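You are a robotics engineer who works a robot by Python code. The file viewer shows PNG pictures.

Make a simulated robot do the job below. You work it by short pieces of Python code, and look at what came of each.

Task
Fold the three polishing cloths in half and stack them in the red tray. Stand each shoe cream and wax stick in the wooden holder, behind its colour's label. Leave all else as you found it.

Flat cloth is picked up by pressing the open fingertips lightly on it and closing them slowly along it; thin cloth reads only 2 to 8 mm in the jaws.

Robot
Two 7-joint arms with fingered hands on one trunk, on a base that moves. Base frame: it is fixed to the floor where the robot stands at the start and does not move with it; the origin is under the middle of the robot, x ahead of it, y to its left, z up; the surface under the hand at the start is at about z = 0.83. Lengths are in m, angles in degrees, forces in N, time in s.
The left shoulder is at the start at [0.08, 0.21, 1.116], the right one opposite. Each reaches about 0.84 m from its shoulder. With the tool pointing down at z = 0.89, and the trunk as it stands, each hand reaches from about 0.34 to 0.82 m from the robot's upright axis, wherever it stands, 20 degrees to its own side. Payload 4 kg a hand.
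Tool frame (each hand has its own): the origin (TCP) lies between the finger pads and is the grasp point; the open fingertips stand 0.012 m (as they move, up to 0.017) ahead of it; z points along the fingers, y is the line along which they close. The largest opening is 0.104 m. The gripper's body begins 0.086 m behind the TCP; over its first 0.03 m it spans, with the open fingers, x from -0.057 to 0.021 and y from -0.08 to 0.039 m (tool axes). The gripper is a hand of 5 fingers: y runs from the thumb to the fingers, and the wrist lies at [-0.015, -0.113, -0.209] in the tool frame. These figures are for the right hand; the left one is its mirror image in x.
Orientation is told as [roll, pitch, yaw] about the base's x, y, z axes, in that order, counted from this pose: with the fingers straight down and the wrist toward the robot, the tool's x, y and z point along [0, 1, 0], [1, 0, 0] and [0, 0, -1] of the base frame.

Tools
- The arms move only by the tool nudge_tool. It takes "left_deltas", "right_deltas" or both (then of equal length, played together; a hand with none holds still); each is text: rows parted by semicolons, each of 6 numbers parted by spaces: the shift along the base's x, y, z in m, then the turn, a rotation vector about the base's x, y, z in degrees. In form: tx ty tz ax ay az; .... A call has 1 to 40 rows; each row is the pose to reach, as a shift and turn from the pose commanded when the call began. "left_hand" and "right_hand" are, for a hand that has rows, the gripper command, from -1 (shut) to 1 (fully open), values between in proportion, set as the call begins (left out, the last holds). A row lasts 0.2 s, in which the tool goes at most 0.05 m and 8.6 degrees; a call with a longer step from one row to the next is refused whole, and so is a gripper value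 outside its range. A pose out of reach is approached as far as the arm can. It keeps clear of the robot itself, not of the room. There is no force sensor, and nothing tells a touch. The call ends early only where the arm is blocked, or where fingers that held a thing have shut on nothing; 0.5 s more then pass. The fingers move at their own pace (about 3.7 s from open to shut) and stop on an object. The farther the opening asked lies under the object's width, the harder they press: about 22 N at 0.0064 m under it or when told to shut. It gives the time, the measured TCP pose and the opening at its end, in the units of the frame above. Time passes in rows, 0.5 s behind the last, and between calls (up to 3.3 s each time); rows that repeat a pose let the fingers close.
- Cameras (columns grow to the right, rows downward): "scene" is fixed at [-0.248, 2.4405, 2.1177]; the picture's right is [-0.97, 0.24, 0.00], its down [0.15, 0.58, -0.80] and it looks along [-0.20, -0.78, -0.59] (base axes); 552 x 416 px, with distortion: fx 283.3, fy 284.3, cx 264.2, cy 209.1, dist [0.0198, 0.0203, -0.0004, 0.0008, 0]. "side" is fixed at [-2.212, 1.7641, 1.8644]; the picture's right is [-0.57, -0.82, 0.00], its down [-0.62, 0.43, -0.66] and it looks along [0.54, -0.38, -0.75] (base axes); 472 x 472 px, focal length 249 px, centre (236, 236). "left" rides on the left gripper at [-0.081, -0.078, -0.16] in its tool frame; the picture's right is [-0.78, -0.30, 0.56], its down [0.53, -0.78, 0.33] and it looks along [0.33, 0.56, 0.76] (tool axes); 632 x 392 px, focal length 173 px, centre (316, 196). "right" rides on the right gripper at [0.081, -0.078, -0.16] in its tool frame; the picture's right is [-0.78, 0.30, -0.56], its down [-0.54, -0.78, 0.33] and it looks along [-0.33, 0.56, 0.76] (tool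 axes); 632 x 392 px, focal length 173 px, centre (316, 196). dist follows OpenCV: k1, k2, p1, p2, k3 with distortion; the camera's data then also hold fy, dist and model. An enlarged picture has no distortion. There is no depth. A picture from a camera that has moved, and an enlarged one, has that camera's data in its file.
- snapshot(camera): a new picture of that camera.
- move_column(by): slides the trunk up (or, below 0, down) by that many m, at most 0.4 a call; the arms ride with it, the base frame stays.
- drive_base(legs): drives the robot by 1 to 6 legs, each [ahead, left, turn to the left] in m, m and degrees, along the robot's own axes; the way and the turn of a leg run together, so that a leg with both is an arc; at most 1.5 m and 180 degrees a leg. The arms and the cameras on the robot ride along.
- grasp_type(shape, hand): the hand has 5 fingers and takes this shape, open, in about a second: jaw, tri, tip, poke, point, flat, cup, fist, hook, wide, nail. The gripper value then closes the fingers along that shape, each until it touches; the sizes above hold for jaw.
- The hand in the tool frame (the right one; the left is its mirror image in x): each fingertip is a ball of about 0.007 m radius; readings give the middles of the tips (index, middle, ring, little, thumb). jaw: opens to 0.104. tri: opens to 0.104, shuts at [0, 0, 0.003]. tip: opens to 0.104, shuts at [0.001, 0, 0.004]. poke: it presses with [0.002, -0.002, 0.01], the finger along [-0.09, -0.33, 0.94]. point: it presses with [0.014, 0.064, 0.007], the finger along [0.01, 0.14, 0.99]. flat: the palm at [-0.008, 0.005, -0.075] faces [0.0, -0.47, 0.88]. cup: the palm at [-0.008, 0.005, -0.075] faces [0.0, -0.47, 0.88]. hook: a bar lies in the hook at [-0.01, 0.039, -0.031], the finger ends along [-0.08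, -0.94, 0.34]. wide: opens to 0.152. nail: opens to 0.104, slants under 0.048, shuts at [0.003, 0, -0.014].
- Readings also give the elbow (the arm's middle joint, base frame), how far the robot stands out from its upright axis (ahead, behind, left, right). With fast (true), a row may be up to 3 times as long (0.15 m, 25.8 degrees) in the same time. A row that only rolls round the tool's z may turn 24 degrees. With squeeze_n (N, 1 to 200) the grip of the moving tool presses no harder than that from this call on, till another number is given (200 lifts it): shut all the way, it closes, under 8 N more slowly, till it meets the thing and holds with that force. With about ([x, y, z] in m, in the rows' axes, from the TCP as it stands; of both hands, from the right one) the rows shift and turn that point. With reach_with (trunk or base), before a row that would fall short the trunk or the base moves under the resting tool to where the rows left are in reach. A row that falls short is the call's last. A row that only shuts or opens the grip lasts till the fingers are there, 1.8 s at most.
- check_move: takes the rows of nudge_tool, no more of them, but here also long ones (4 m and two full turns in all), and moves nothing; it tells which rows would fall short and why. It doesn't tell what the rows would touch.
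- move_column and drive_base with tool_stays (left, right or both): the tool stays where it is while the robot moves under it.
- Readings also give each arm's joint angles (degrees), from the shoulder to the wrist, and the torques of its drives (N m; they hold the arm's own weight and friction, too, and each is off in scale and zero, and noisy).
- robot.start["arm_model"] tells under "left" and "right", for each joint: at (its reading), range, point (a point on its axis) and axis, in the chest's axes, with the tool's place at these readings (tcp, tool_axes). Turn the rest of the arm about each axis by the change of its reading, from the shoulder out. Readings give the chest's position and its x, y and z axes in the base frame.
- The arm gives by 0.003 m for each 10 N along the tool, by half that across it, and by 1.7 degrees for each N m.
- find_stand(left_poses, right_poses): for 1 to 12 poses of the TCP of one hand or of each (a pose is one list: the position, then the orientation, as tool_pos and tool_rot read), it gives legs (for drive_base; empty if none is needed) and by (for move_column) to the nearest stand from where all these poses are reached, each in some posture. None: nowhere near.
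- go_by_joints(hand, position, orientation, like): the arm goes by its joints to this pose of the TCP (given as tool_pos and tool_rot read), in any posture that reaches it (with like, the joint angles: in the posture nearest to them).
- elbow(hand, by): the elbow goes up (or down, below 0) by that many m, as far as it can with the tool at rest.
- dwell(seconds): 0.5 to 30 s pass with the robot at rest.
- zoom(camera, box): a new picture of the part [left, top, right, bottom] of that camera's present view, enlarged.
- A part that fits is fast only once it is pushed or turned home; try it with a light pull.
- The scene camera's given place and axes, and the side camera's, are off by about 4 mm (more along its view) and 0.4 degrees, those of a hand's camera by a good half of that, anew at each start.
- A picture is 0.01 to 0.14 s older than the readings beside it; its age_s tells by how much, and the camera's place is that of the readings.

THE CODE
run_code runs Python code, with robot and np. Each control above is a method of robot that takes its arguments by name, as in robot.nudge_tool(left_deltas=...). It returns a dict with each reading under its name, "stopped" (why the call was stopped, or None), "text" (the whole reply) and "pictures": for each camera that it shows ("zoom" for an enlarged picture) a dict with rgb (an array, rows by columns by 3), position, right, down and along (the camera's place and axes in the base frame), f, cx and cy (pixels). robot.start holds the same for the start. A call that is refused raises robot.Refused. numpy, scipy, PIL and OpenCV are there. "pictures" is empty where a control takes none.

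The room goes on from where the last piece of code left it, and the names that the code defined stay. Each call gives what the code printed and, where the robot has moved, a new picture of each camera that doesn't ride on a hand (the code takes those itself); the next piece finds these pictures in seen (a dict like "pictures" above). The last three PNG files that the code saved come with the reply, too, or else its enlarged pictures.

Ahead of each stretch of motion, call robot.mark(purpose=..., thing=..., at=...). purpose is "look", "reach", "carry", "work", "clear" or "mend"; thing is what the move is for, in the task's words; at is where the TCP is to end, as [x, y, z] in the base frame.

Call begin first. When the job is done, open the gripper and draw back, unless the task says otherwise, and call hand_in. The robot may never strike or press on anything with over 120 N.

Request:
begin()

```text
The code runs in /workdir/runs/start0.
t: 0.0
left_tool_pos: [0.514, 0.2711, 0.9954]
left_tool_rot: [0.0, -0.2, -0.3]
left_finger_gap: 0.1038
left_shape: jaw
left_fingertips: [[-0.0063, 0.0572, 0.003], [0.0106, 0.0594, 0.0035], [0.0274, 0.0606, -0.0002], [0.0426, 0.0566, -0.0191], [0.0, -0.0596, 0.002]]
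left_joint angles: [32.4, 56.5, -23.3, 104.1, 29.9, -115.1, 10.7]
left_joint torques: [0.09, 10.3, 1.94, 1.93, -0.22, 0.6, 0.02]
left_elbow: [0.278, 0.345, 0.936]
right_tool_pos: [0.5733, -0.1305, 0.9718]
right_tool_rot: [0.0, 0.1, 0.0]
right_finger_gap: 0.1038
right_shape: jaw
right_fingertips: [[0.0058, 0.0581, 0.0028], [-0.0111, 0.0587, 0.0039], [-0.0283, 0.0591, -0.0002], [-0.0435, 0.0573, -0.0184], [-0.0001, -0.0593, 0.0018]]
right_joint angles: [-6.4, 53.9, -4.3, 92.1, -2.7, -109.3, 8.4]
right_joint torques: [-0.41, 12.59, -0.05, 2.88, -0.07, 1.01, 0.0]
right_elbow: [0.309, -0.186, 0.924]
trunk travel left (down, up): [-0.491, 0.349]
robot x, y, heading: [0.0019, 0.0001, 0.2]
stands out: [0.65, 0.27, 0.41, 0.28]
chest position: [0.0033, 0.0007, 1.1164]
chest axes: [[1.0, 0.0, -0.003], [0.0, 1.0, -0.0006], [0.003, 0.0006, 1.0]]
at 0 s; pictures: scene, side
```

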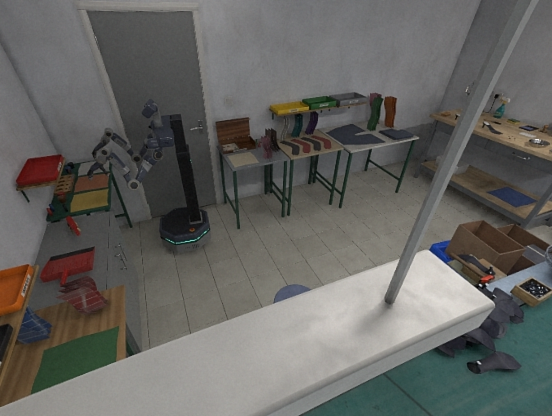

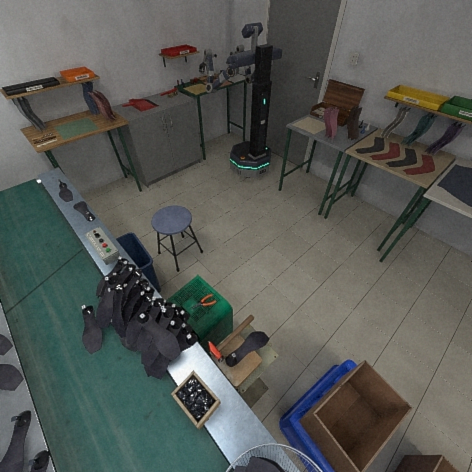

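```python
from PIL import Image
import json
def save(p,name,scale=1):
    im=Image.fromarray(p['rgb'])
    if scale!=1: im=im.resize((int(im.width*scale),int(im.height*scale)),Image.LANCZOS)
    im.save(name)
print(robot.start.keys())
print(robot.start['arm_model'])
z=robot.zoom(camera='scene',box=[0,130,140,250]); print(z.keys()); print({k:v for k,v in z['pictures']['zoom'].items() if k!='rgb'})
save(z['pictures']['zoom'],'a.png')
l=robot.snapshot(camera='left'); save(l['pictures']['left'],'l.png',2)
r=robot.snapshot(camera='right'); save(r['pictures']['right'],'r.png',2)
print({k:v for k,v in l['pictures']['left'].items() if k!='rgb'})
```

```text
dict_keys(['stopped', 'text', 't', 'left_tool_pos', 'left_tool_rot', 'left_finger_gap', 'left_shape', 'left_fingertips', 'left_joint angles', 'left_joint torques', 'left_elbow', 'right_tool_pos', 'right_tool_rot', 'right_finger_gap', 'right_shape', 'right_fingertips', 'right_joint angles', 'right_joint torques', 'right_elbow', 'trunk travel left (down, up)', 'robot x, y, heading', 'stands out', 'chest position', 'chest axes', 'pictures', 'arm_model'])
{'left': {'at': [32.38, 56.5, -23.33, 104.12, 29.87, -115.13, 10.65], 'range': [[-107.0, 107.0], [-66.0, 124.0], [-147.0, 147.0], [2.0, 147.0], [-164.0, 164.0], [-115.0, 115.0], [-172.0, 172.0]], 'point': [[0.0765, 0.2093, 0.0705], [0.0767, 0.2093, 0.0005], [0.1402, 0.2495, -0.049], [0.2757, 0.3447, -0.1798], [0.3017, 0.3199, -0.0885], [0.3928, 0.2851, 0.0907], [0.4354, 0.285, 0.0351]], 'axis': [[-0.003, -0.0006, 1.0], [0.5355, -0.8445, 0.0011], [-0.7059, -0.4469, 0.5496], [0.3081, -0.8923, -0.3298], [-0.4464, 0.1706, -0.8784], [-0.1512, -0.9819, -0.1139], [-0.609, 0.0018, 0.7932]], 'slides': [False, False, False, False, False, False, False], 'tcp': [0.5081, 0.2699, -0.1175], 'tool_axes':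 [[0.0047, 1.0, 0.0013], [0.9999, -0.0047, 0.009], [0.009, 0.0013, -1.0]]}, 'right': {'at': [-6.45, 53.88, -4.34, 92.06, -2.73, -109.26, 8.38], 'range': [[-107.0, 107.0], [-66.0, 124.0], [-147.0, 147.0], [2.0, 147.0], [-164.0, 164.0], [-115.0, 115.0], [-172.0, 172.0]], 'point': [[0.0765, -0.2107, 0.0702], [0.0767, -0.2107, 0.0002], [0.1491, -0.2025, -0.0526], [0.3066, -0.1862, -0.192], [0.3423, -0.1749, -0.1014], [0.4532, -0.1469, 0.0675], [0.4956, -0.1468, 0.0117]], 'axis': [[0.003, 0.0006, -1.0], [0.1123, -0.9937, -0.0003], [0.8045, 0.0911, -0.587], [0.1562, -0.9858, 0.061], [0.5438, 0.1374, 0.8279], [0.1167, -0.9893, 0.0876], [0.6051, 0.0009, -0.7961]], 'slides': [False, False, False, False, False, False, False], 'tcp': [0.5675, -0.1317, -0.1413], 'tool_axes': [[-0.0007, 1.0, 0.0006], [1.0, 0.0007, 0.0041], [0.0041, 0.0006, -1.0]]}}
dict_keys(['stopped', 'text', '3.51 times; it has an f, cx and cy of its own', 'pictures'])
{'position': array([-0.248 ,  2.4405,  2.1177]), 'right': array([-0.9696,  0.2446,  0.    ]), 'down': array([ 0.1454,  0.5766, -0.804 ]), 'along': array([-0.1966, -0.7796, -0.5946]), 'f': 994.1, 'cx': 943.6, 'cy': 274.7, 'age_s': 0.095}
{'position': array([0.4352, 0.1909, 1.1546]), 'right': array([-0.2993, -0.775 , -0.5566]), 'down': array([-0.7735,  0.5385, -0.3341]), 'along': array([ 0.5587,  0.3306, -0.7606]), 'f': 172.6, 'cx': 316.0, 'cy': 196.0, 'age_s': 0.047}
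at 0 s; pictures: a.png, l.png, r.png
```

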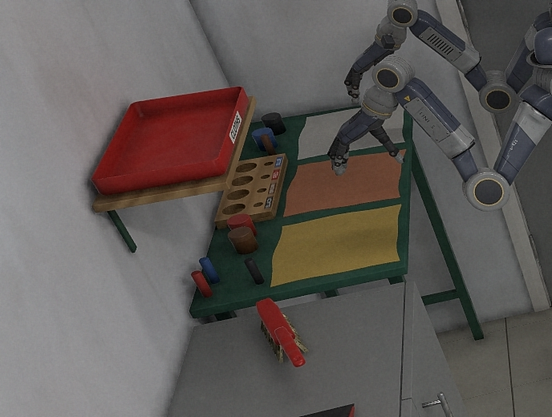

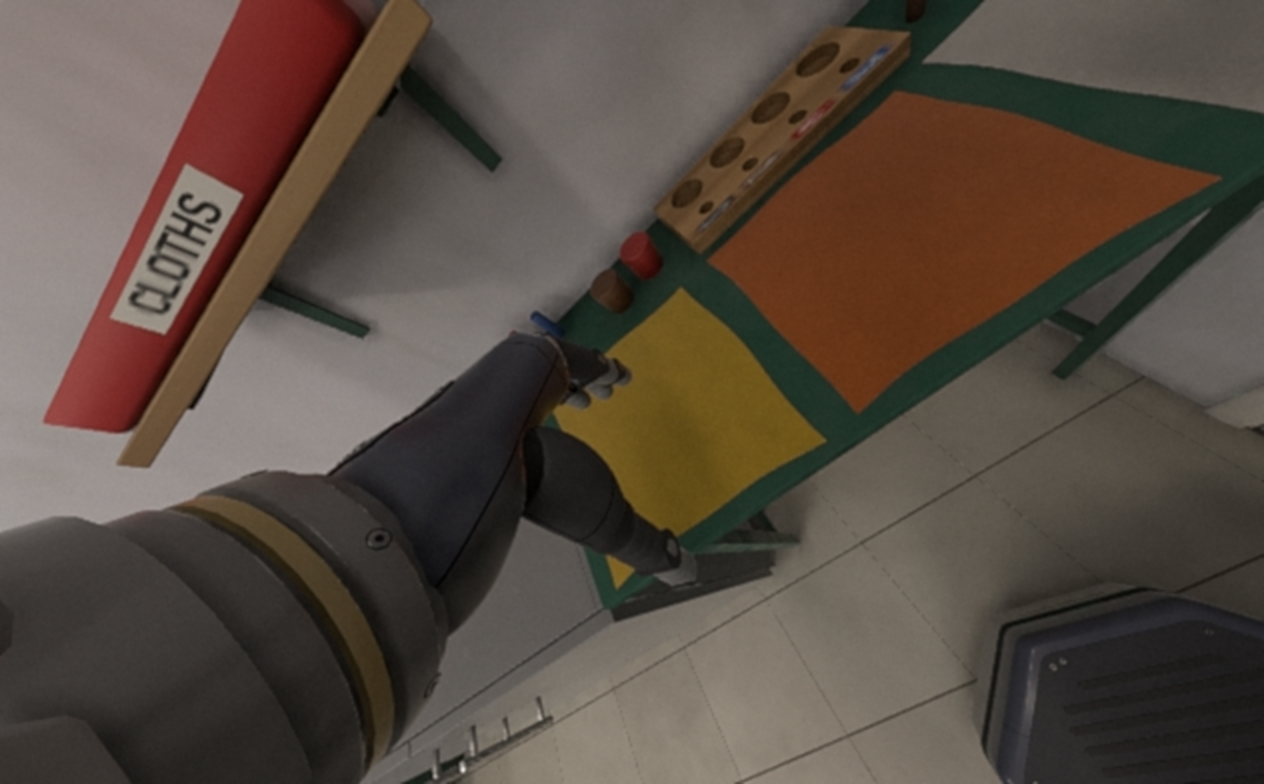

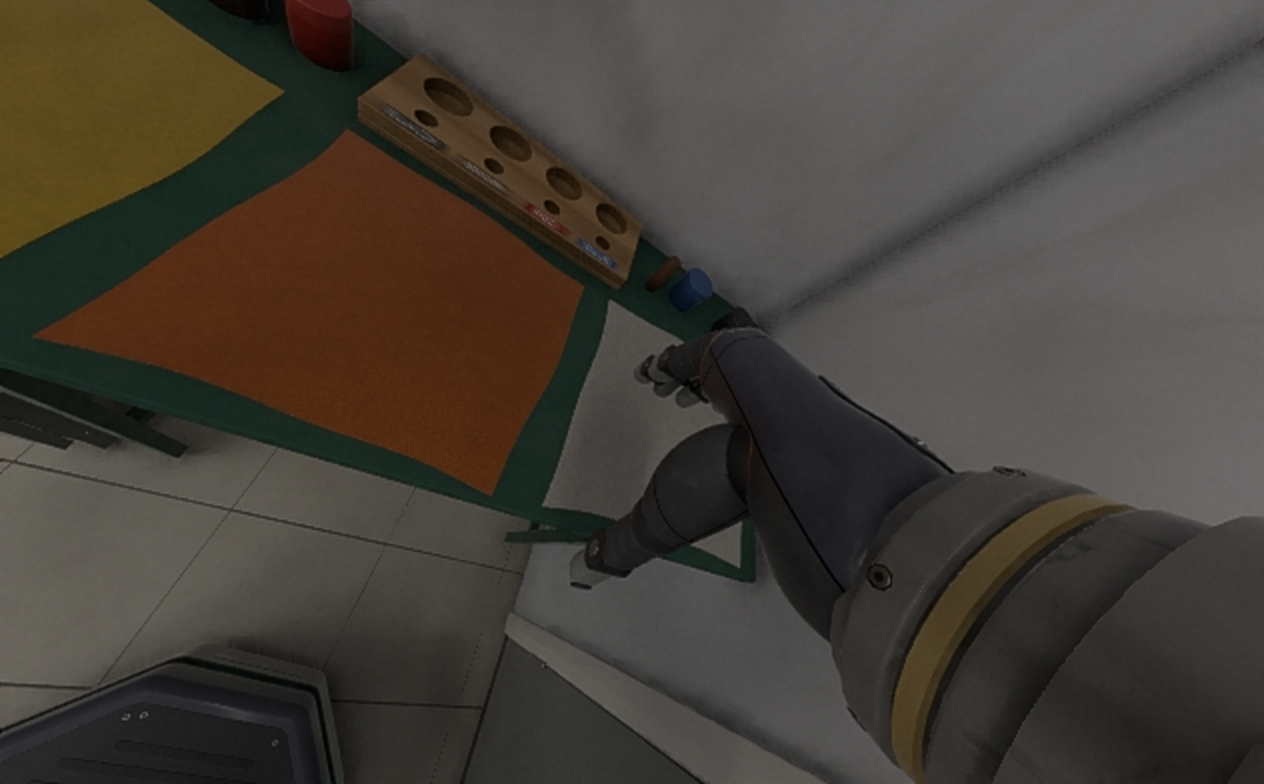

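```python
import cv2
def ray(p,u,v):
    d=p['along']*1.0+p['right']*(u-p['cx'])/p['f']+p['down']*(v-p['cy'])/p.get('fy',p['f'])
    return np.array(p['position']),d/np.linalg.norm(d)
def onz(p,u,v,z):
    o,d=ray(p,u,v); return o+d*(z-o[2])/d[2]
def proj(p,X):
    X=np.asarray(X,float)-p['position']
    a=X@p['along']
    return np.stack([p['cx']+p['f']*(X@p['right'])/a,p['cy']+p.get('fy',p['f'])*(X@p['down'])/a],-1)
def tri(obs):
    A=np.zeros((3,3));b=np.zeros(3)
    for p,u,v in obs:
        o,d=ray(p,u,v);M=np.eye(3)-np.outer(d,d);A+=M;b+=M@o
    X=np.linalg.solve(A,b)
    return X,[np.round(proj(p,X)-[u,v],1) for p,u,v in obs]
def ortho(p,z,x0,x1,y0,y1,res=0.001,grid=0.05,gain=1.0):
    # picture: up = +x, left=+y
    xs=np.arange(x1,x0,-res);ys=np.arange(y1,y0,-res)
    X,Y=np.meshgrid(xs,ys,indexing='ij')
    P=np.stack([X,Y,np.full_like(X,z)],-1)
    uv=proj(p,P).astype(np.float32)
    bad=((P-p['position'])@p['along'])<0.01
    uv[bad]=-10
    im=cv2.remap(p['rgb'],uv[...,0],uv[...,1],cv2.INTER_CUBIC)
    im=np.clip(im*gain,0,255).astype(np.uint8)
    if grid:
        ov=im.copy()
        for x in np.arange(np.ceil(x0/grid)*grid,x1,grid):
            r_=int(round((x1-x)/res));cv2.line(ov,(0,r_),(im.shape[1],r_),(255,255,255),1)
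        for y in np.arange(np.ceil(y0/grid)*grid,y1,grid):
            c=int(round((y1-y)/res));cv2.line(ov,(c,0),(c,im.shape[0]),(255,255,255),1)
        im=cv2.addWeighted(im,0.8,ov,0.2,0)
        for x in np.arange(np.ceil(x0/grid)*grid,x1,grid):
            r_=int(round((x1-x)/res));cv2.putText(im,'%.2f'%x,(0,r_-2),0,0.4,(0,255,255),1)
        for y in np.arange(np.ceil(y0/grid)*grid,y1,grid):
            c=int(round((y1-y)/res));cv2.putText(im,'%.2f'%y,(c+1,10),0,0.4,(0,255,255),1)
    return im
def sv(im,name): Image.fromarray(im).save(name)
def zoom(cam,box): return robot.zoom(camera=cam,box=box)['pictures']['zoom']
def snap(cam): return robot.snapshot(camera=cam)['pictures'][cam]
L0=l['pictures']['left'];R0=r['pictures']['right']
S0=zoom('scene',[10,140,120,240])
D0=zoom('side',[140,30,250,120])
save(S0,'a.png',2);save(D0,'b.png',2)
sv(np.vstack([ortho(L0,0.83,0.35,1.0,-0.55,0.65,gain=1.4),ortho(R0,0.83,0.35,1.0,-0.55,0.65,gain=2)]),'c.png')
print(S0['rgb'].shape,D0['rgb'].shape)
```

```text
(417, 552, 3) (472, 472, 3)
at 0 s; pictures: a.png, b.png, c.png
```

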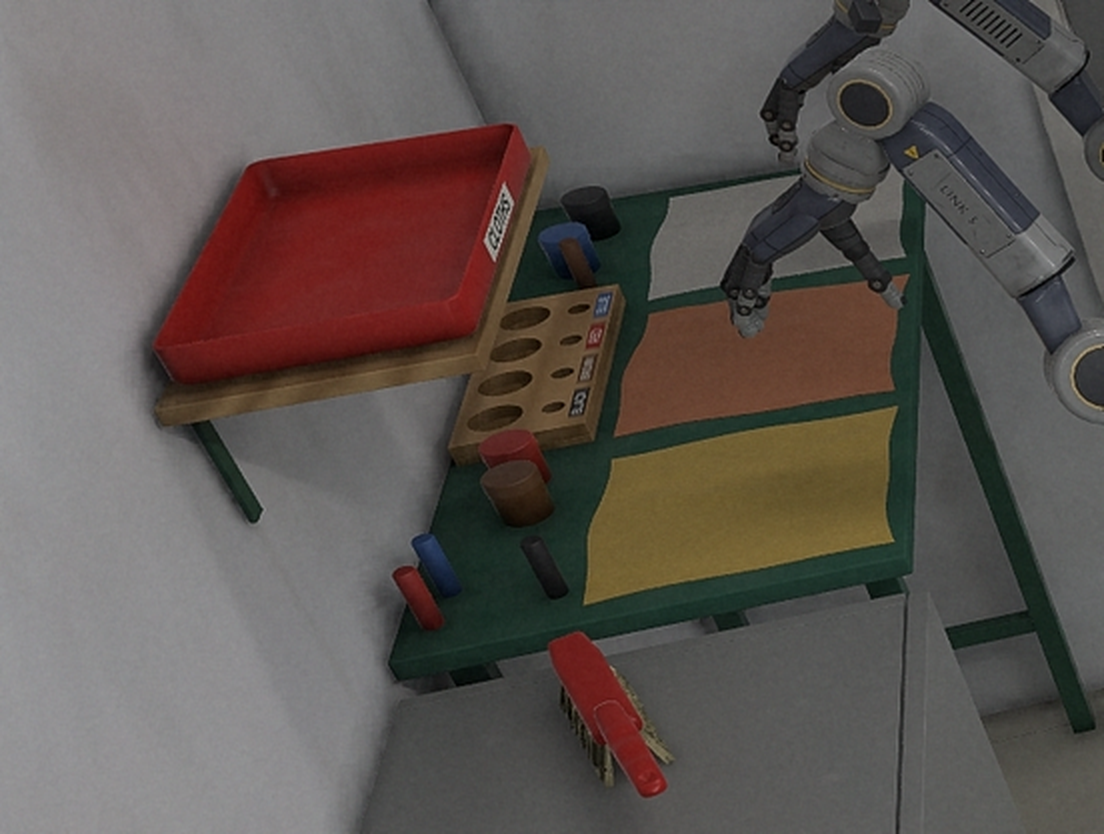

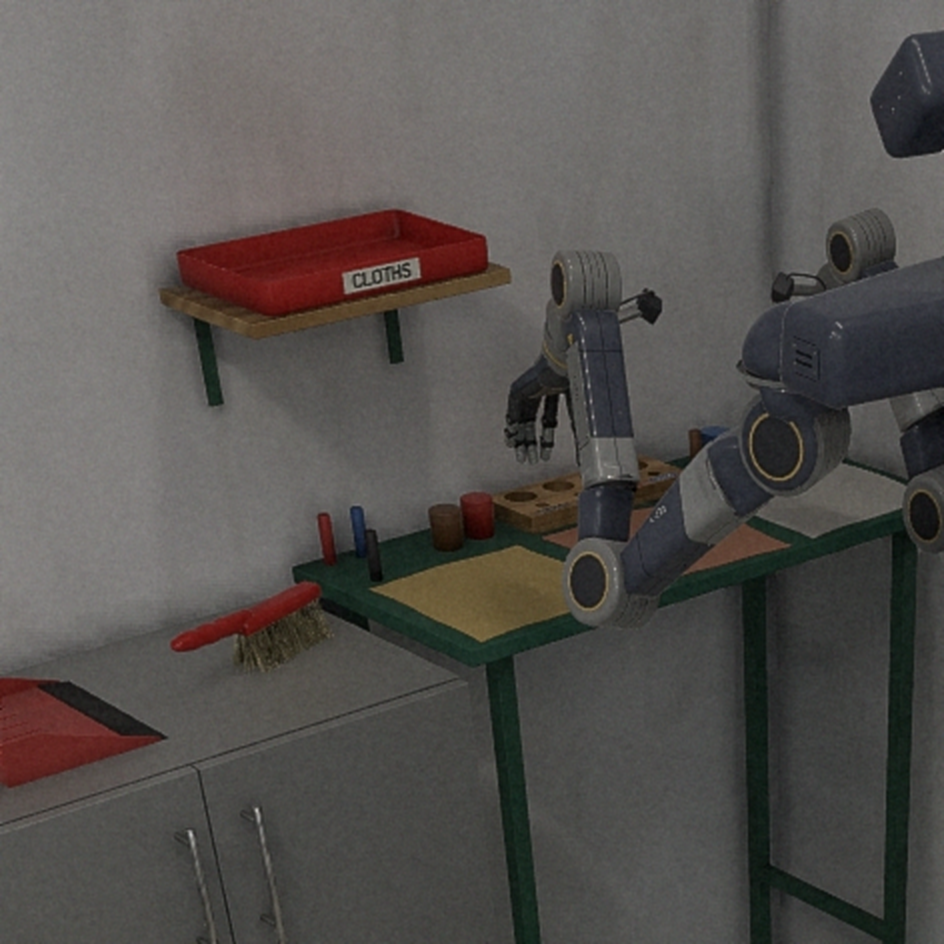

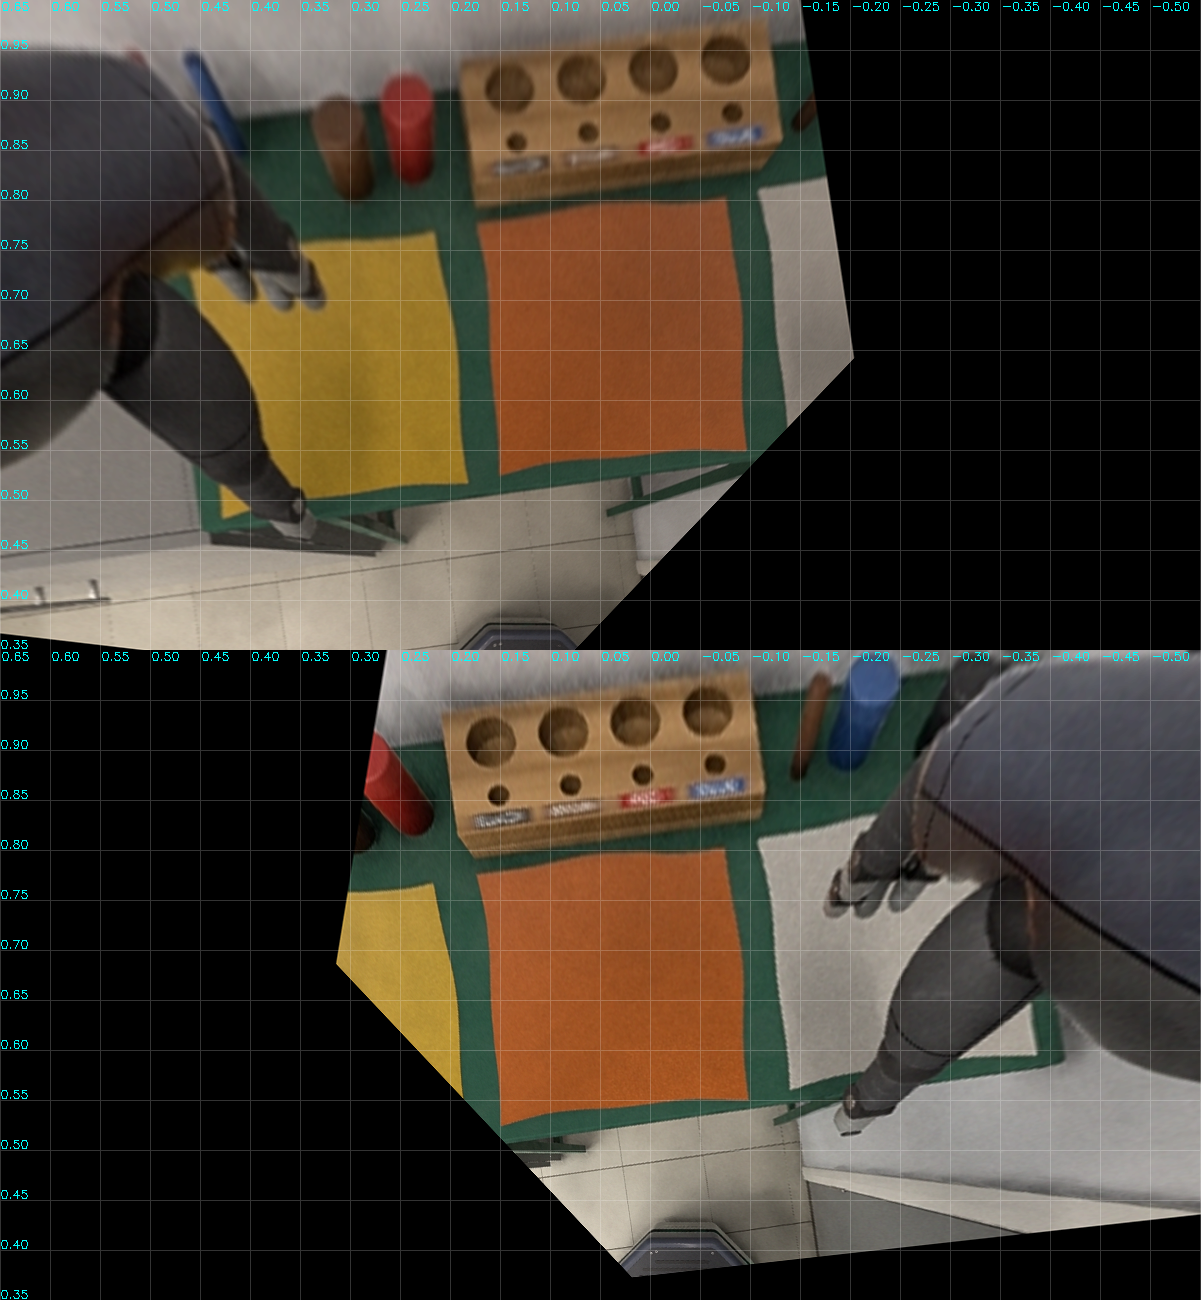

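```python
S1=zoom('scene',[10,145,75,200]); D1=zoom('side',[155,38,205,78])
save(S1,'a.png',2);save(D1,'b.png',2)
L1=zoom('left',[0,0,280,240]); save(L1,'c.png',2)
print(S1['rgb'].shape,D1['rgb'].shape,L1['rgb'].shape)
```

```text
(417, 552, 3) (472, 472, 3) (392, 632, 3)
at 0 s; pictures: a.png, b.png, c.png
```

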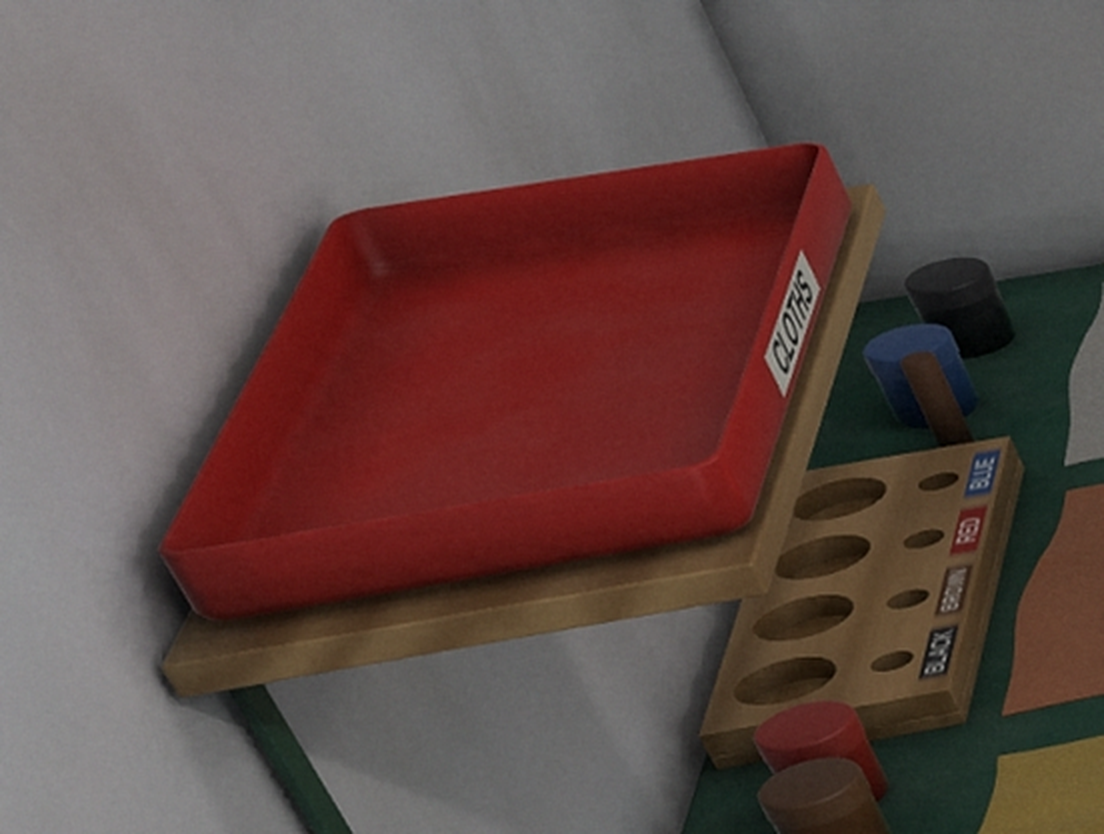

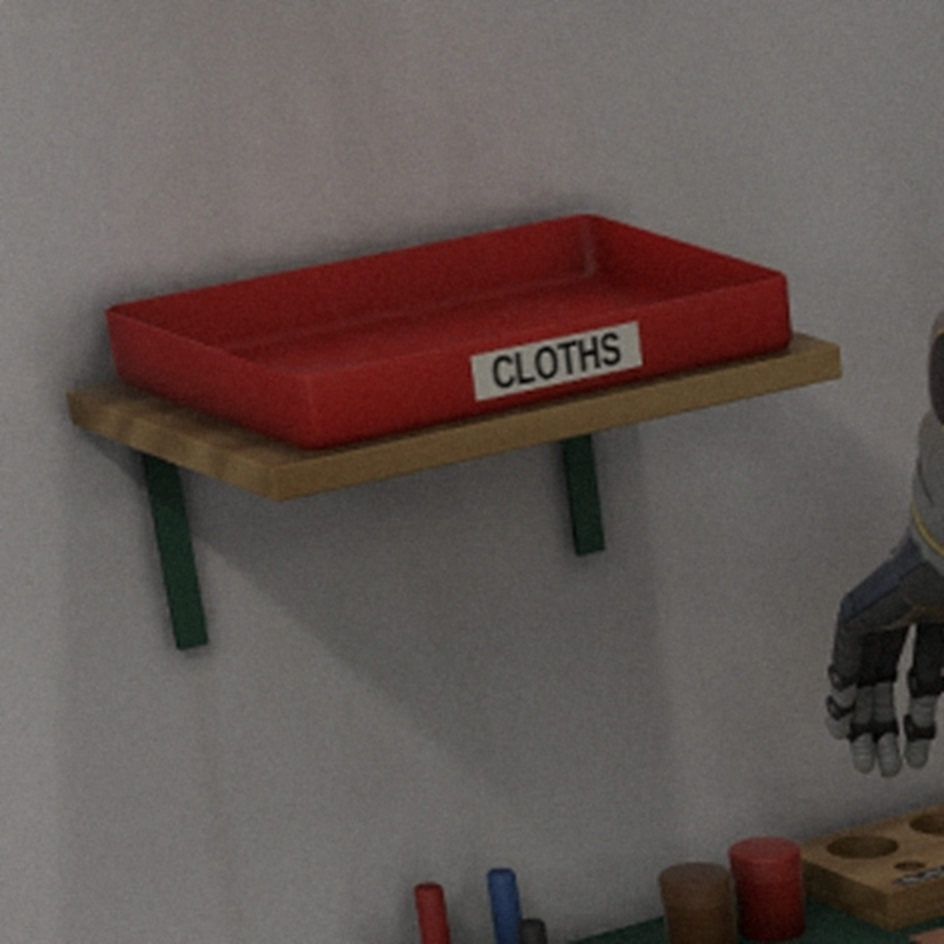

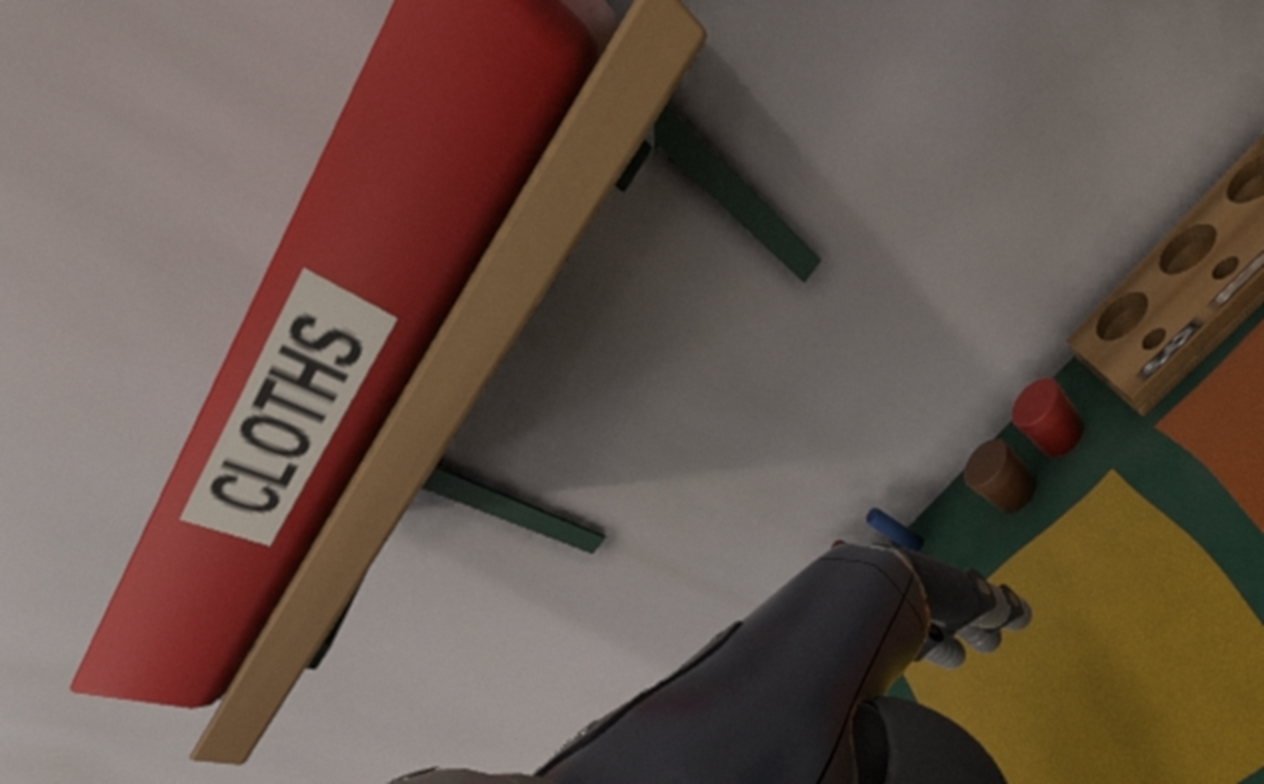

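```python
def T2(*obs):
    X,e=tri([(p,u/2,v/2) for p,u,v in obs]); return X,e
th=np.radians(8.0); U=np.array([np.cos(th),np.sin(th),0]);V=np.array([-np.sin(th),np.cos(th),0]);Z=np.array([0,0,1.])
def uv(X): X=np.asarray(X);return np.array([X@U,X@V,X[2]])
def xy(u,v,z): return u*U+v*V+z*Z
def show(n,*obs):
    X,e=T2(*obs); print(n,np.round(X,4),'uv',np.round(uv(X),4),[list(a) for a in e]); return X
show('orange FL',(L0,708,260),(R0,348,129),(S0,614,437))
show('orange FL h',(L0,708,260),(R0,348,129))
show('orange FR',(L0,893,92),(R0,585,288),(S0,649,313))
show('orange FR h',(L0,893,92),(R0,585,288))
show('orange NR',(L0,1223,178),(R0,492,496),(S0,909,275))
show('orange NR h',(L0,1223,178),(R0,492,496))
show('orange NL',(L0,858,414),(R0,33,336),(S0,893,390))
show('orange NL h',(L0,858,414),(R0,33,336))
show('yellow FR',(L0,682,288),(R0,285,92),(S0,612,459),(D0,519,546))
show('yellow NL',(L0,616,590),(S0,895,541),(D0,481,641))
show('yellow FL',(S0,583,605),(D0,371,589))
show('shelf NL top',(L1,191,758),(S1,752,566),(D1,272,468))
show('shelf NL bot',(L1,243,765),(S1,767,594),(D1,276,501))
show('shelf NR bot',(L1,706,36),(S1,885,212),(D1,841,376))
show('shelf NR top',(S1,875,185),(D1,839,345))
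show('shelf FL top',(S1,162,664),(D1,67,393))
show('label TL',(L1,180,519),(S1,765,355),(D1,471,356))
show('label TR',(L1,303,267),(S1,803,250),(D1,638,321))
show('label BL',(L1,270,546),(S1,783,397),(D1,476,401))
show('label BR',(L1,397,318),(S1,821,288),(D1,641,365))
show('tray FL',(S1,160,550),(D1,105,311))
show('tray FR',(S1,338,215),(D1,586,213))
show('tray NR',(S1,820,144),(D1,785,274))
show('tray NL',(S1,715,463),(D1,305,378),(L1,71,688))
show('red stick top',(S0,405,571),(D0,324,516))
show('blue stick top',(S0,424,539),(D0,357,509),(L1,875,516))
show('black stick top',(S0,531,541),(D0,371,532))
show('brown cream top',(S0,511,476),(D0,445,510),(L1,988,463))
show('red cream top',(S0,509,444),(D0,476,497),(L1,1036,403))
show('brown stick top',(S0,569,243),(D0,696,432),(R0,674,262))
show('blue cream top',(S0,563,236),(D0,714,431),(R0,698,283))
show('black cream top',(S0,584,198),(R0,742,318))
```

```text
orange FL [0.7712 0.1693 0.8374] uv [0.7873 0.0603 0.8374] [[np.float64(-0.1), np.float64(-1.8)], [np.float64(-0.4), np.float64(-1.6)], [np.float64(2.5), np.float64(1.8)]]
orange FL h [0.7741 0.1712 0.8308] uv [0.7904 0.0618 0.8308] [[np.float64(-0.2), np.float64(-0.2)], [np.float64(-0.1), np.float64(0.4)]]
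orange FR [ 0.7963 -0.0735  0.8395] uv [ 0.7783 -0.1836  0.8395] [[np.float64(2.2), np.float64(-4.3)], [np.float64(0.1), np.float64(-2.1)], [np.float64(2.8), np.float64(3.2)]]
orange FR h [ 0.8071 -0.0772  0.824 ] uv [ 0.7885 -0.1888  0.824 ] [[np.float64(0.1), np.float64(0.2)], [np.float64(0.1), np.float64(-0.2)]]
orange NR [ 0.5476 -0.0939  0.8425] uv [ 0.5292 -0.1692  0.8425] [[np.float64(6.9), np.float64(-7.0)], [np.float64(-2.1), np.float64(-0.6)], [np.float64(1.1), np.float64(2.0)]]
orange NR h [ 0.5508 -0.1003  0.8248] uv [ 0.5315 -0.176   0.8248] [[np.float64(-0.5), np.float64(-0.1)], [np.float64(-0.1), np.float64(0.3)]]
orange NL [0.5235 0.1469 0.8403] uv [0.5388 0.0726 0.8403] [[np.float64(2.1), np.float64(-2.8)], [np.float64(-6.9), np.float64(-2.7)], [np.float64(1.2), np.float64(1.6)]]
orange NL h [0.5248 0.1503 0.8276] uv [0.5406 0.0758 0.8276] [[np.float64(-0.1), np.float64(-0.1)], [np.float64(-0.1), np.float64(0.2)]]
yellow FR [0.764  0.2153 0.8345] uv [0.7865 0.1069 0.8345] [[np.float64(-0.9), np.float64(-1.3)], [np.float64(-1.2), np.float64(-2.0)], [np.float64(1.7), np.float64(4.3)], [np.float64(2.0), np.float64(-1.5)]]
yellow NL [0.4796 0.4276 0.8363] uv [0.5344 0.3567 0.8363] [[np.float64(-1.8), np.float64(0.8)], [np.float64(-1.1), np.float64(4.0)], [np.float64(3.0), np.float64(-1.8)]]
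yellow FL [0.7249 0.4661 0.8391] uv [0.7827 0.3607 0.8391] [[np.float64(0.9), np.float64(3.0)], [np.float64(0.7), np.float64(-2.2)]]
shelf NL top [0.6496 0.5986 1.1607] uv [0.7266 0.5024 1.1607] [[np.float64(-12.0), np.float64(-0.6)], [np.float64(-1.8), np.float64(8.4)], [np.float64(4.7), np.float64(0.3)]]
shelf NL bot [0.6492 0.5991 1.1463] uv [0.7263 0.5029 1.1463] [[np.float64(-11.6), np.float64(-0.7)], [np.float64(-1.6), np.float64(9.2)], [np.float64(5.1), np.float64(-0.0)]]
shelf NR bot [0.7017 0.2252 1.1472] uv [0.7262 0.1253 1.1472] [[np.float64(-10.6), np.float64(-12.6)], [np.float64(0.6), np.float64(9.0)], [np.float64(3.6), np.float64(-1.7)]]
shelf NR top [0.6966 0.2299 1.167 ] uv [0.7218 0.1307 1.167 ] [[np.float64(1.6), np.float64(5.5)], [np.float64(1.3), np.float64(-5.7)]]
shelf FL top [0.8485 0.6334 1.1671] uv [0.9284 0.5091 1.1671] [[np.float64(2.0), np.float64(6.0)], [np.float64(1.0), np.float64(-5.3)]]
label TL [0.6693 0.4665 1.1916] uv [0.7277 0.3689 1.1916] [[np.float64(-16.5), np.float64(-4.9)], [np.float64(-0.4), np.float64(10.0)], [np.float64(4.0), np.float64(-1.2)]]
label TR [0.6847 0.3578 1.1914] uv [0.7278 0.259  1.1914] [[np.float64(-15.4), np.float64(-8.7)], [np.float64(-0.4), np.float64(8.6)], [np.float64(3.3), np.float64(-1.2)]]
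label BL [0.6696 0.4671 1.1713] uv [0.7281 0.3693 1.1713] [[np.float64(-13.8), np.float64(-4.2)], [np.float64(-0.0), np.float64(9.6)], [np.float64(4.0), np.float64(-1.1)]]
label BR [0.6848 0.3581 1.1715] uv [0.7279 0.2593 1.1715] [[np.float64(-13.7), np.float64(-7.4)], [np.float64(-0.4), np.float64(9.2)], [np.float64(4.0), np.float64(-1.4)]]
tray FL [0.8442 0.6041 1.2021] uv [0.9201 0.4808 1.2021] [[np.float64(2.2), np.float64(6.7)], [np.float64(1.1), np.float64(-6.0)]]
tray FR [0.8915 0.2849 1.2021] uv [0.9225 0.158  1.2021] [[np.float64(1.8), np.float64(5.5)], [np.float64(1.1), np.float64(-5.3)]]
tray NR [0.6991 0.2587 1.2026] uv [0.7283 0.1589 1.2026] [[np.float64(1.6), np.float64(5.4)], [np.float64(1.2), np.float64(-5.5)]]
tray NL [0.6583 0.5692 1.1956] uv [0.7311 0.472  1.1956] [[np.float64(-1.4), np.float64(7.7)], [np.float64(3.7), np.float64(-0.1)], [np.float64(-13.2), np.float64(-1.4)]]
red stick top [0.8418 0.467  0.8973] uv [0.8986 0.3453 0.8973] [[np.float64(1.0), np.float64(3.4)], [np.float64(0.7), np.float64(-2.5)]]
blue stick top [0.848  0.4101 0.8905] uv [0.8968 0.288  0.8905] [[np.float64(0.3), np.float64(4.3)], [np.float64(2.7), np.float64(-0.9)], [np.float64(-3.3), np.float64(-1.1)]]
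black stick top [0.751  0.4428 0.8965] uv [0.8053 0.334  0.8965] [[np.float64(0.9), np.float64(3.2)], [np.float64(0.7), np.float64(-2.4)]]
brown cream top [0.8153 0.2956 0.8782] uv [0.8485 0.1793 0.8782] [[np.float64(0.4), np.float64(3.5)], [np.float64(2.5), np.float64(-0.9)], [np.float64(-3.2), np.float64(-1.0)]]
red cream top [0.8319 0.2382 0.8799] uv [0.8569 0.1201 0.8799] [[np.float64(0.6), np.float64(3.2)], [np.float64(2.5), np.float64(-0.7)], [np.float64(-3.5), np.float64(-1.2)]]
brown stick top [ 0.873  -0.1453  0.893 ] uv [ 0.8443 -0.2654  0.893 ] [[np.float64(2.1), np.float64(4.0)], [np.float64(1.2), np.float64(-2.0)], [np.float64(1.1), np.float64(-1.7)]]
blue cream top [ 0.8962 -0.1928  0.8802] uv [ 0.8607 -0.3157  0.8802] [[np.float64(1.9), np.float64(3.7)], [np.float64(1.8), np.float64(-1.3)], [np.float64(1.0), np.float64(-2.3)]]
black cream top [ 0.8952 -0.278   0.886 ] uv [ 0.8478 -0.3999  0.886 ] [[np.float64(2.0), np.float64(2.1)], [np.float64(1.9), np.float64(-1.2)]]
at 0 s; pictures: none, as the robot has not moved
```

```python
from scipy.optimize import least_squares
from scipy.spatial.transform import Rotation as Rot
np.set_printoptions(precision=4,suppress=True,linewidth=160)
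CAMS=['scene','side','left','right']
for p in (S0,S1): p['cam']='scene'
for p in (D0,D1): p['cam']='side'
for p in (L0,L1): p['cam']='left'
R0['cam']='right'
CAL={c:np.zeros(6) for c in CAMS}
def zoom(cam,box):
    p=robot.zoom(camera=cam,box=box)['pictures']['zoom'];p['cam']=cam;return p
def snap(cam):
    p=robot.snapshot(camera=cam)['pictures'][cam];p['cam']=cam;return p
def cor(p,c=None):
    c=CAL[p['cam']] if c is None else c
    B=np.stack([p['right'],p['down'],p['along']],1)
    u_,s_,vt=np.linalg.svd(B);B=u_@vt
    B2=B@Rot.from_rotvec(c[:3]).as_matrix()
    q=dict(p);q['position']=p['position']+B@c[3:];q['right'],q['down'],q['along']=B2.T
    return q
OBS={}
FLAT=set()
def add(n,*obs,flat=False,s=2):
    OBS.setdefault(n,[]).extend([(p,u/s,v/s) for p,u,v in obs])
    if flat: FLAT.add(n)
add('orange FL',(L0,708,260),(R0,348,129),(S0,614,437),flat=True)
add('orange FR',(L0,893,92),(R0,585,288),(S0,649,313),flat=True)
add('orange NR',(L0,1223,178),(R0,492,496),(S0,909,275),flat=True)
add('orange NL',(L0,858,414),(R0,33,336),(S0,893,390),flat=True)
add('yellow FR',(L0,682,288),(R0,285,92),(S0,612,459),(D0,519,546),flat=True)
add('yellow NL',(L0,616,590),(S0,895,541),(D0,481,641),flat=True)
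add('yellow NR',(L0,827,440),(S0,897,406),flat=True)
add('yellow FL',(S0,583,605),(D0,371,589),flat=True)
add('white FL',(L0,923,64),(R0,609,299),(S0,648,301),flat=True)
add('white NL',(R0,542,506),(D0,815,537),flat=True)
add('white FR',(S0,669,197),flat=True)
add('white NR',(R0,740,569),flat=True)
add('shelf NL top',(L1,191,758),(S1,752,566),(D1,272,468))
add('shelf NL bot',(L1,243,765),(S1,767,594),(D1,276,501))
add('shelf NR bot',(L1,706,36),(S1,885,212),(D1,841,376))
add('shelf NR top',(S1,875,185),(D1,839,345))
add('shelf FL top',(S1,162,664),(D1,67,393))
add('label TL',(L1,180,519),(S1,765,355),(D1,471,356))
add('label TR',(L1,303,267),(S1,803,250),(D1,638,321))
add('label BL',(L1,270,546),(S1,783,397),(D1,476,401))
add('label BR',(L1,397,318),(S1,821,288),(D1,641,365))
add('tray FL',(S1,160,550),(D1,105,311))
add('tray FR',(S1,338,215),(D1,586,213))
add('tray NR',(S1,820,144),(D1,785,274))
add('tray NL',(S1,715,463),(D1,305,378),(L1,71,688))
add('red stick top',(S0,405,571),(D0,324,516))
add('blue stick top',(S0,424,539),(D0,357,509),(L1,875,516))
add('black stick top',(S0,531,541),(D0,371,532))
add('brown cream top',(S0,511,476),(D0,445,510),(L1,988,463))
add('red cream top',(S0,509,444),(D0,476,497),(L1,1036,403))
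add('brown stick top',(S0,569,243),(D0,696,432),(R0,674,262))
add('blue cream top',(S0,563,236),(D0,714,431),(R0,698,283))
add('black cream top',(S0,584,198),(R0,742,318))
add('H black',(S1,785,681),(L0,686,193),(R0,448,97))
add('H brown',(S1,803,618),(L0,726,153),(R0,511,143))
add('H red',(S1,822,557),(L0,770,107),(R0,564,183))
add('H blue',(S1,838,498),(L0,818,59),(R0,611,219))
add('h black',(S1,891,661),(L0,707,208),(R0,426,119))
add('h brown',(S1,908,599),(L0,751,164),(R0,494,166))
add('h red',(S1,923,539),(L0,798,117),(R0,552,207))
add('h blue',(S1,938,482),(L0,850,66),(R0,602,243))
PTS={};ZT=[0.83]
def BA(verbose=True):
    names=list(OBS)
    x0=[np.concatenate([CAL[c] for c in CAMS]),[ZT[0]]]
    for n in names:
        if n in PTS: x0.append(PTS[n])
        elif len(OBS[n])>1: x0.append(tri([(cor(p),u,v) for p,u,v in OBS[n]])[0])
        else: p,u,v=OBS[n][0];x0.append(onz(cor(p),u,v,0.83))
    x0=np.concatenate(x0)
    def res(x):
        out=[];cc={c:x[6*i:6*i+6] for i,c in enumerate(CAMS)};cache={}
        for c in CAMS:
            k=1 if c in('scene','side') else 0.6
            out+=list(cc[c][:3]/np.radians(0.35*k))+list(cc[c][3:]/(np.array([.003,.003,.006])*k))
        for j,n in enumerate(names):
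            X=x[25+3*j:28+3*j]
            if n in FLAT: out.append((X[2]-x[24])/0.0005)
            for p,u,v in OBS[n]:
                if id(p) not in cache: cache[id(p)]=cor(p,cc[p['cam']])
                sig=p.get('sig',0.5 if p['f']<200 else 0.9)
                out+=list((proj(cache[id(p)],X)-[u,v])/sig)
        return np.array(out)
    s=least_squares(res,x0,loss='soft_l1',f_scale=2,x_scale=0.01)
    x=s.x
    for i,c in enumerate(CAMS): CAL[c]=x[6*i:6*i+6]; print(c,np.degrees(CAL[c][:3]),CAL[c][3:])
    ZT[0]=x[24];print('table',x[24],'cost',s.cost)
    for j,n in enumerate(names):
        PTS[n]=x[25+3*j:28+3*j]
        if verbose: print('%-16s'%n,PTS[n],'uv',uv(PTS[n])[:2],'err',[round(float(np.linalg.norm(proj(cor(p),PTS[n])-[u,v])),1) for p,u,v in OBS[n]])
BA()
```

```text
scene [-0.2924  0.1014  0.0309] [-0.0004  0.0017 -0.0031]
side [0.0034 0.0877 0.0279] [0.0003 0.0005 0.0043]
left [-0.3015 -0.062  -0.1354] [-0.0003 -0.001  -0.0033]
right [-0.0198  0.025  -0.0209] [-0.0006  0.0006 -0.0008]
table 0.8293585437561707 cost 24.986873448283767
orange FL        [0.7747 0.1724 0.8295] uv [0.7911 0.0629] err [0.3, 0.2, 0.3]
orange FR        [ 0.8019 -0.0747  0.8293] uv [ 0.7837 -0.1856] err [0.9, 1.1, 1.1]
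orange NR        [ 0.5494 -0.0991  0.8293] uv [ 0.5302 -0.1746] err [0.1, 0.1, 0.4]
orange NL        [0.5237 0.1494 0.8294] uv [0.5393 0.075 ] err [0.3, 0.0, 0.8]
yellow FR        [0.7649 0.2163 0.8294] uv [0.7876 0.1077] err [0.3, 0.3, 0.4, 0.8]
yellow NL        [0.4776 0.4292 0.8295] uv [0.5327 0.3586] err [0.1, 0.9, 0.8]
yellow NR        [0.5159 0.1808 0.8294] uv [0.5361 0.1072] err [0.0, 0.1]
yellow FL        [0.7283 0.4619 0.8293] uv [0.7854 0.356 ] err [0.3, 0.4]
white FL         [ 0.8093 -0.1077  0.8293] uv [ 0.7865 -0.2193] err [0.4, 0.3, 0.4]
white NL         [ 0.5593 -0.141   0.8293] uv [ 0.5342 -0.2174] err [0.1, 0.7]
white FR         [ 0.8469 -0.3581  0.8294] uv [ 0.7888 -0.4725] err [0.0]
white NR         [ 0.5933 -0.3893  0.8294] uv [ 0.5333 -0.4681] err [0.0]
shelf NL top     [0.6472 0.5988 1.1574] uv [0.7242 0.5029] err [0.3, 0.9, 1.1]
shelf NL bot     [0.6469 0.5993 1.143 ] uv [0.724  0.5034] err [0.5, 0.4, 0.9]
shelf NR bot     [0.6995 0.2251 1.1432] uv [0.724  0.1255] err [0.2, 0.3, 0.4]
shelf NR top     [0.6989 0.2245 1.1576] uv [0.7233 0.1251] err [0.0, 0.0]
shelf FL top     [0.8539 0.627  1.1577] uv [0.9329 0.502 ] err [0.4, 0.5]
label TL         [0.6672 0.466  1.1878] uv [0.7255 0.3686] err [0.6, 1.0, 0.1]
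label TR         [0.6821 0.3573 1.1878] uv [0.7252 0.2589] err [0.3, 0.6, 0.4]
label BL         [0.6675 0.4668 1.1677] uv [0.7259 0.3694] err [0.5, 0.8, 0.2]
label BR         [0.6825 0.3576 1.1678] uv [0.7256 0.2591] err [0.1, 0.2, 0.3]
tray FL          [0.8496 0.5975 1.1929] uv [0.9245 0.4734] err [1.0, 1.3]
tray FR          [0.8951 0.2786 1.1926] uv [0.9252 0.1513] err [0.0, 0.0]
tray NR          [0.7014 0.2533 1.1934] uv [0.7299 0.1532] err [0.2, 0.2]
tray NL          [0.6556 0.569  1.1927] uv [0.7284 0.4722] err [2.0, 0.6, 0.8]
red stick top    [0.8468 0.4608 0.8867] uv [0.9027 0.3384] err [0.2, 0.2]
blue stick top   [0.8474 0.4106 0.8856] uv [0.8963 0.2887] err [0.2, 0.4, 0.3]
black stick top  [0.7552 0.4372 0.8861] uv [0.8087 0.3278] err [0.0, 0.0]
brown cream top  [0.8158 0.2952 0.8722] uv [0.849  0.1788] err [0.6, 0.5, 0.4]
red cream top    [0.833  0.2371 0.8734] uv [0.8579 0.1189] err [0.8, 0.8, 0.4]
brown stick top  [ 0.875  -0.1473  0.8855] uv [ 0.846  -0.2677] err [0.4, 0.8, 0.2]
blue cream top   [ 0.8989 -0.1969  0.8715] uv [ 0.8628 -0.3201] err [0.2, 0.7, 0.3]
black cream top  [ 0.8991 -0.2808  0.8755] uv [ 0.8513 -0.4032] err [0.6, 0.2]
H black          [0.8782 0.145  0.8505] uv [0.8899 0.0214] err [0.1, 0.6, 0.4]
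H brown          [0.8884 0.0777 0.8503] uv [ 0.8905 -0.0467] err [0.2, 0.3, 0.2]
H red            [0.8971 0.0102 0.8512] uv [ 0.8898 -0.1148] err [0.6, 0.5, 0.1]
H blue           [ 0.9072 -0.0581  0.8507] uv [ 0.8903 -0.1838] err [0.2, 0.3, 0.4]
h black          [0.829  0.1373 0.85  ] uv [0.8401 0.0206] err [0.5, 0.2, 0.1]
h brown          [0.8385 0.07   0.8505] uv [ 0.84   -0.0474] err [0.2, 0.2, 0.2]
h red            [0.8481 0.003  0.8506] uv [ 0.8403 -0.1151] err [0.0, 0.1, 0.1]
h blue           [ 0.8576 -0.0643  0.8503] uv [ 0.8403 -0.183 ] err [0.2, 0.1, 0.1]
at 0 s; pictures: none, as the robot has not moved
```

```python
def vline(obs):
    A=[];b=[]
    for p,u,v in obs:
        o,d=ray(cor(p),u/2,v/2);n=np.array([-d[1],d[0]]);n/=np.linalg.norm(n);A.append(n);b.append(n@o[:2])
    x=np.linalg.lstsq(np.array(A),np.array(b),rcond=None)[0];return np.r_[x,0],np.array(A)@x-b
c,e=vline([(S0,430,2),(S0,485,120),(D0,768,5),(D0,772,280),(R0,790,310),(R0,1260,44)]);print(c,uv(c),e)
for pt in [(512,612),(830,752)]: print('skirt',uv(onz(cor(R0),pt[0]/2,pt[1]/2,0.1)),uv(onz(cor(R0),pt[0]/2,pt[1]/2,0.0)))
print('table NR',uv(onz(cor(R0),755/2,582/2,0.829)))
S2=zoom('scene',[75,90,185,215]);save(S2,'a.png',2.5)
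D2=zoom('side',[190,45,240,95]);save(D2,'b.png',2)
S3=zoom('scene',[60,60,260,270]);save(S3,'c.png',2)
```

```text
[ 0.9975 -0.37    0.    ] [ 0.9363 -0.5052  0.    ] [ 0.0002 -0.0001 -0.0017 -0.0016  0.0021  0.001 ]
skirt [ 0.3919 -0.4682  0.1   ] [ 0.3831 -0.5023  0.    ]
skirt [ 0.1243 -1.8418  0.1   ] [ 0.0895 -2.009   0.    ]
table NR [ 0.5245 -0.4948  0.829 ]
at 0 s; pictures: a.png, b.png, c.png
```

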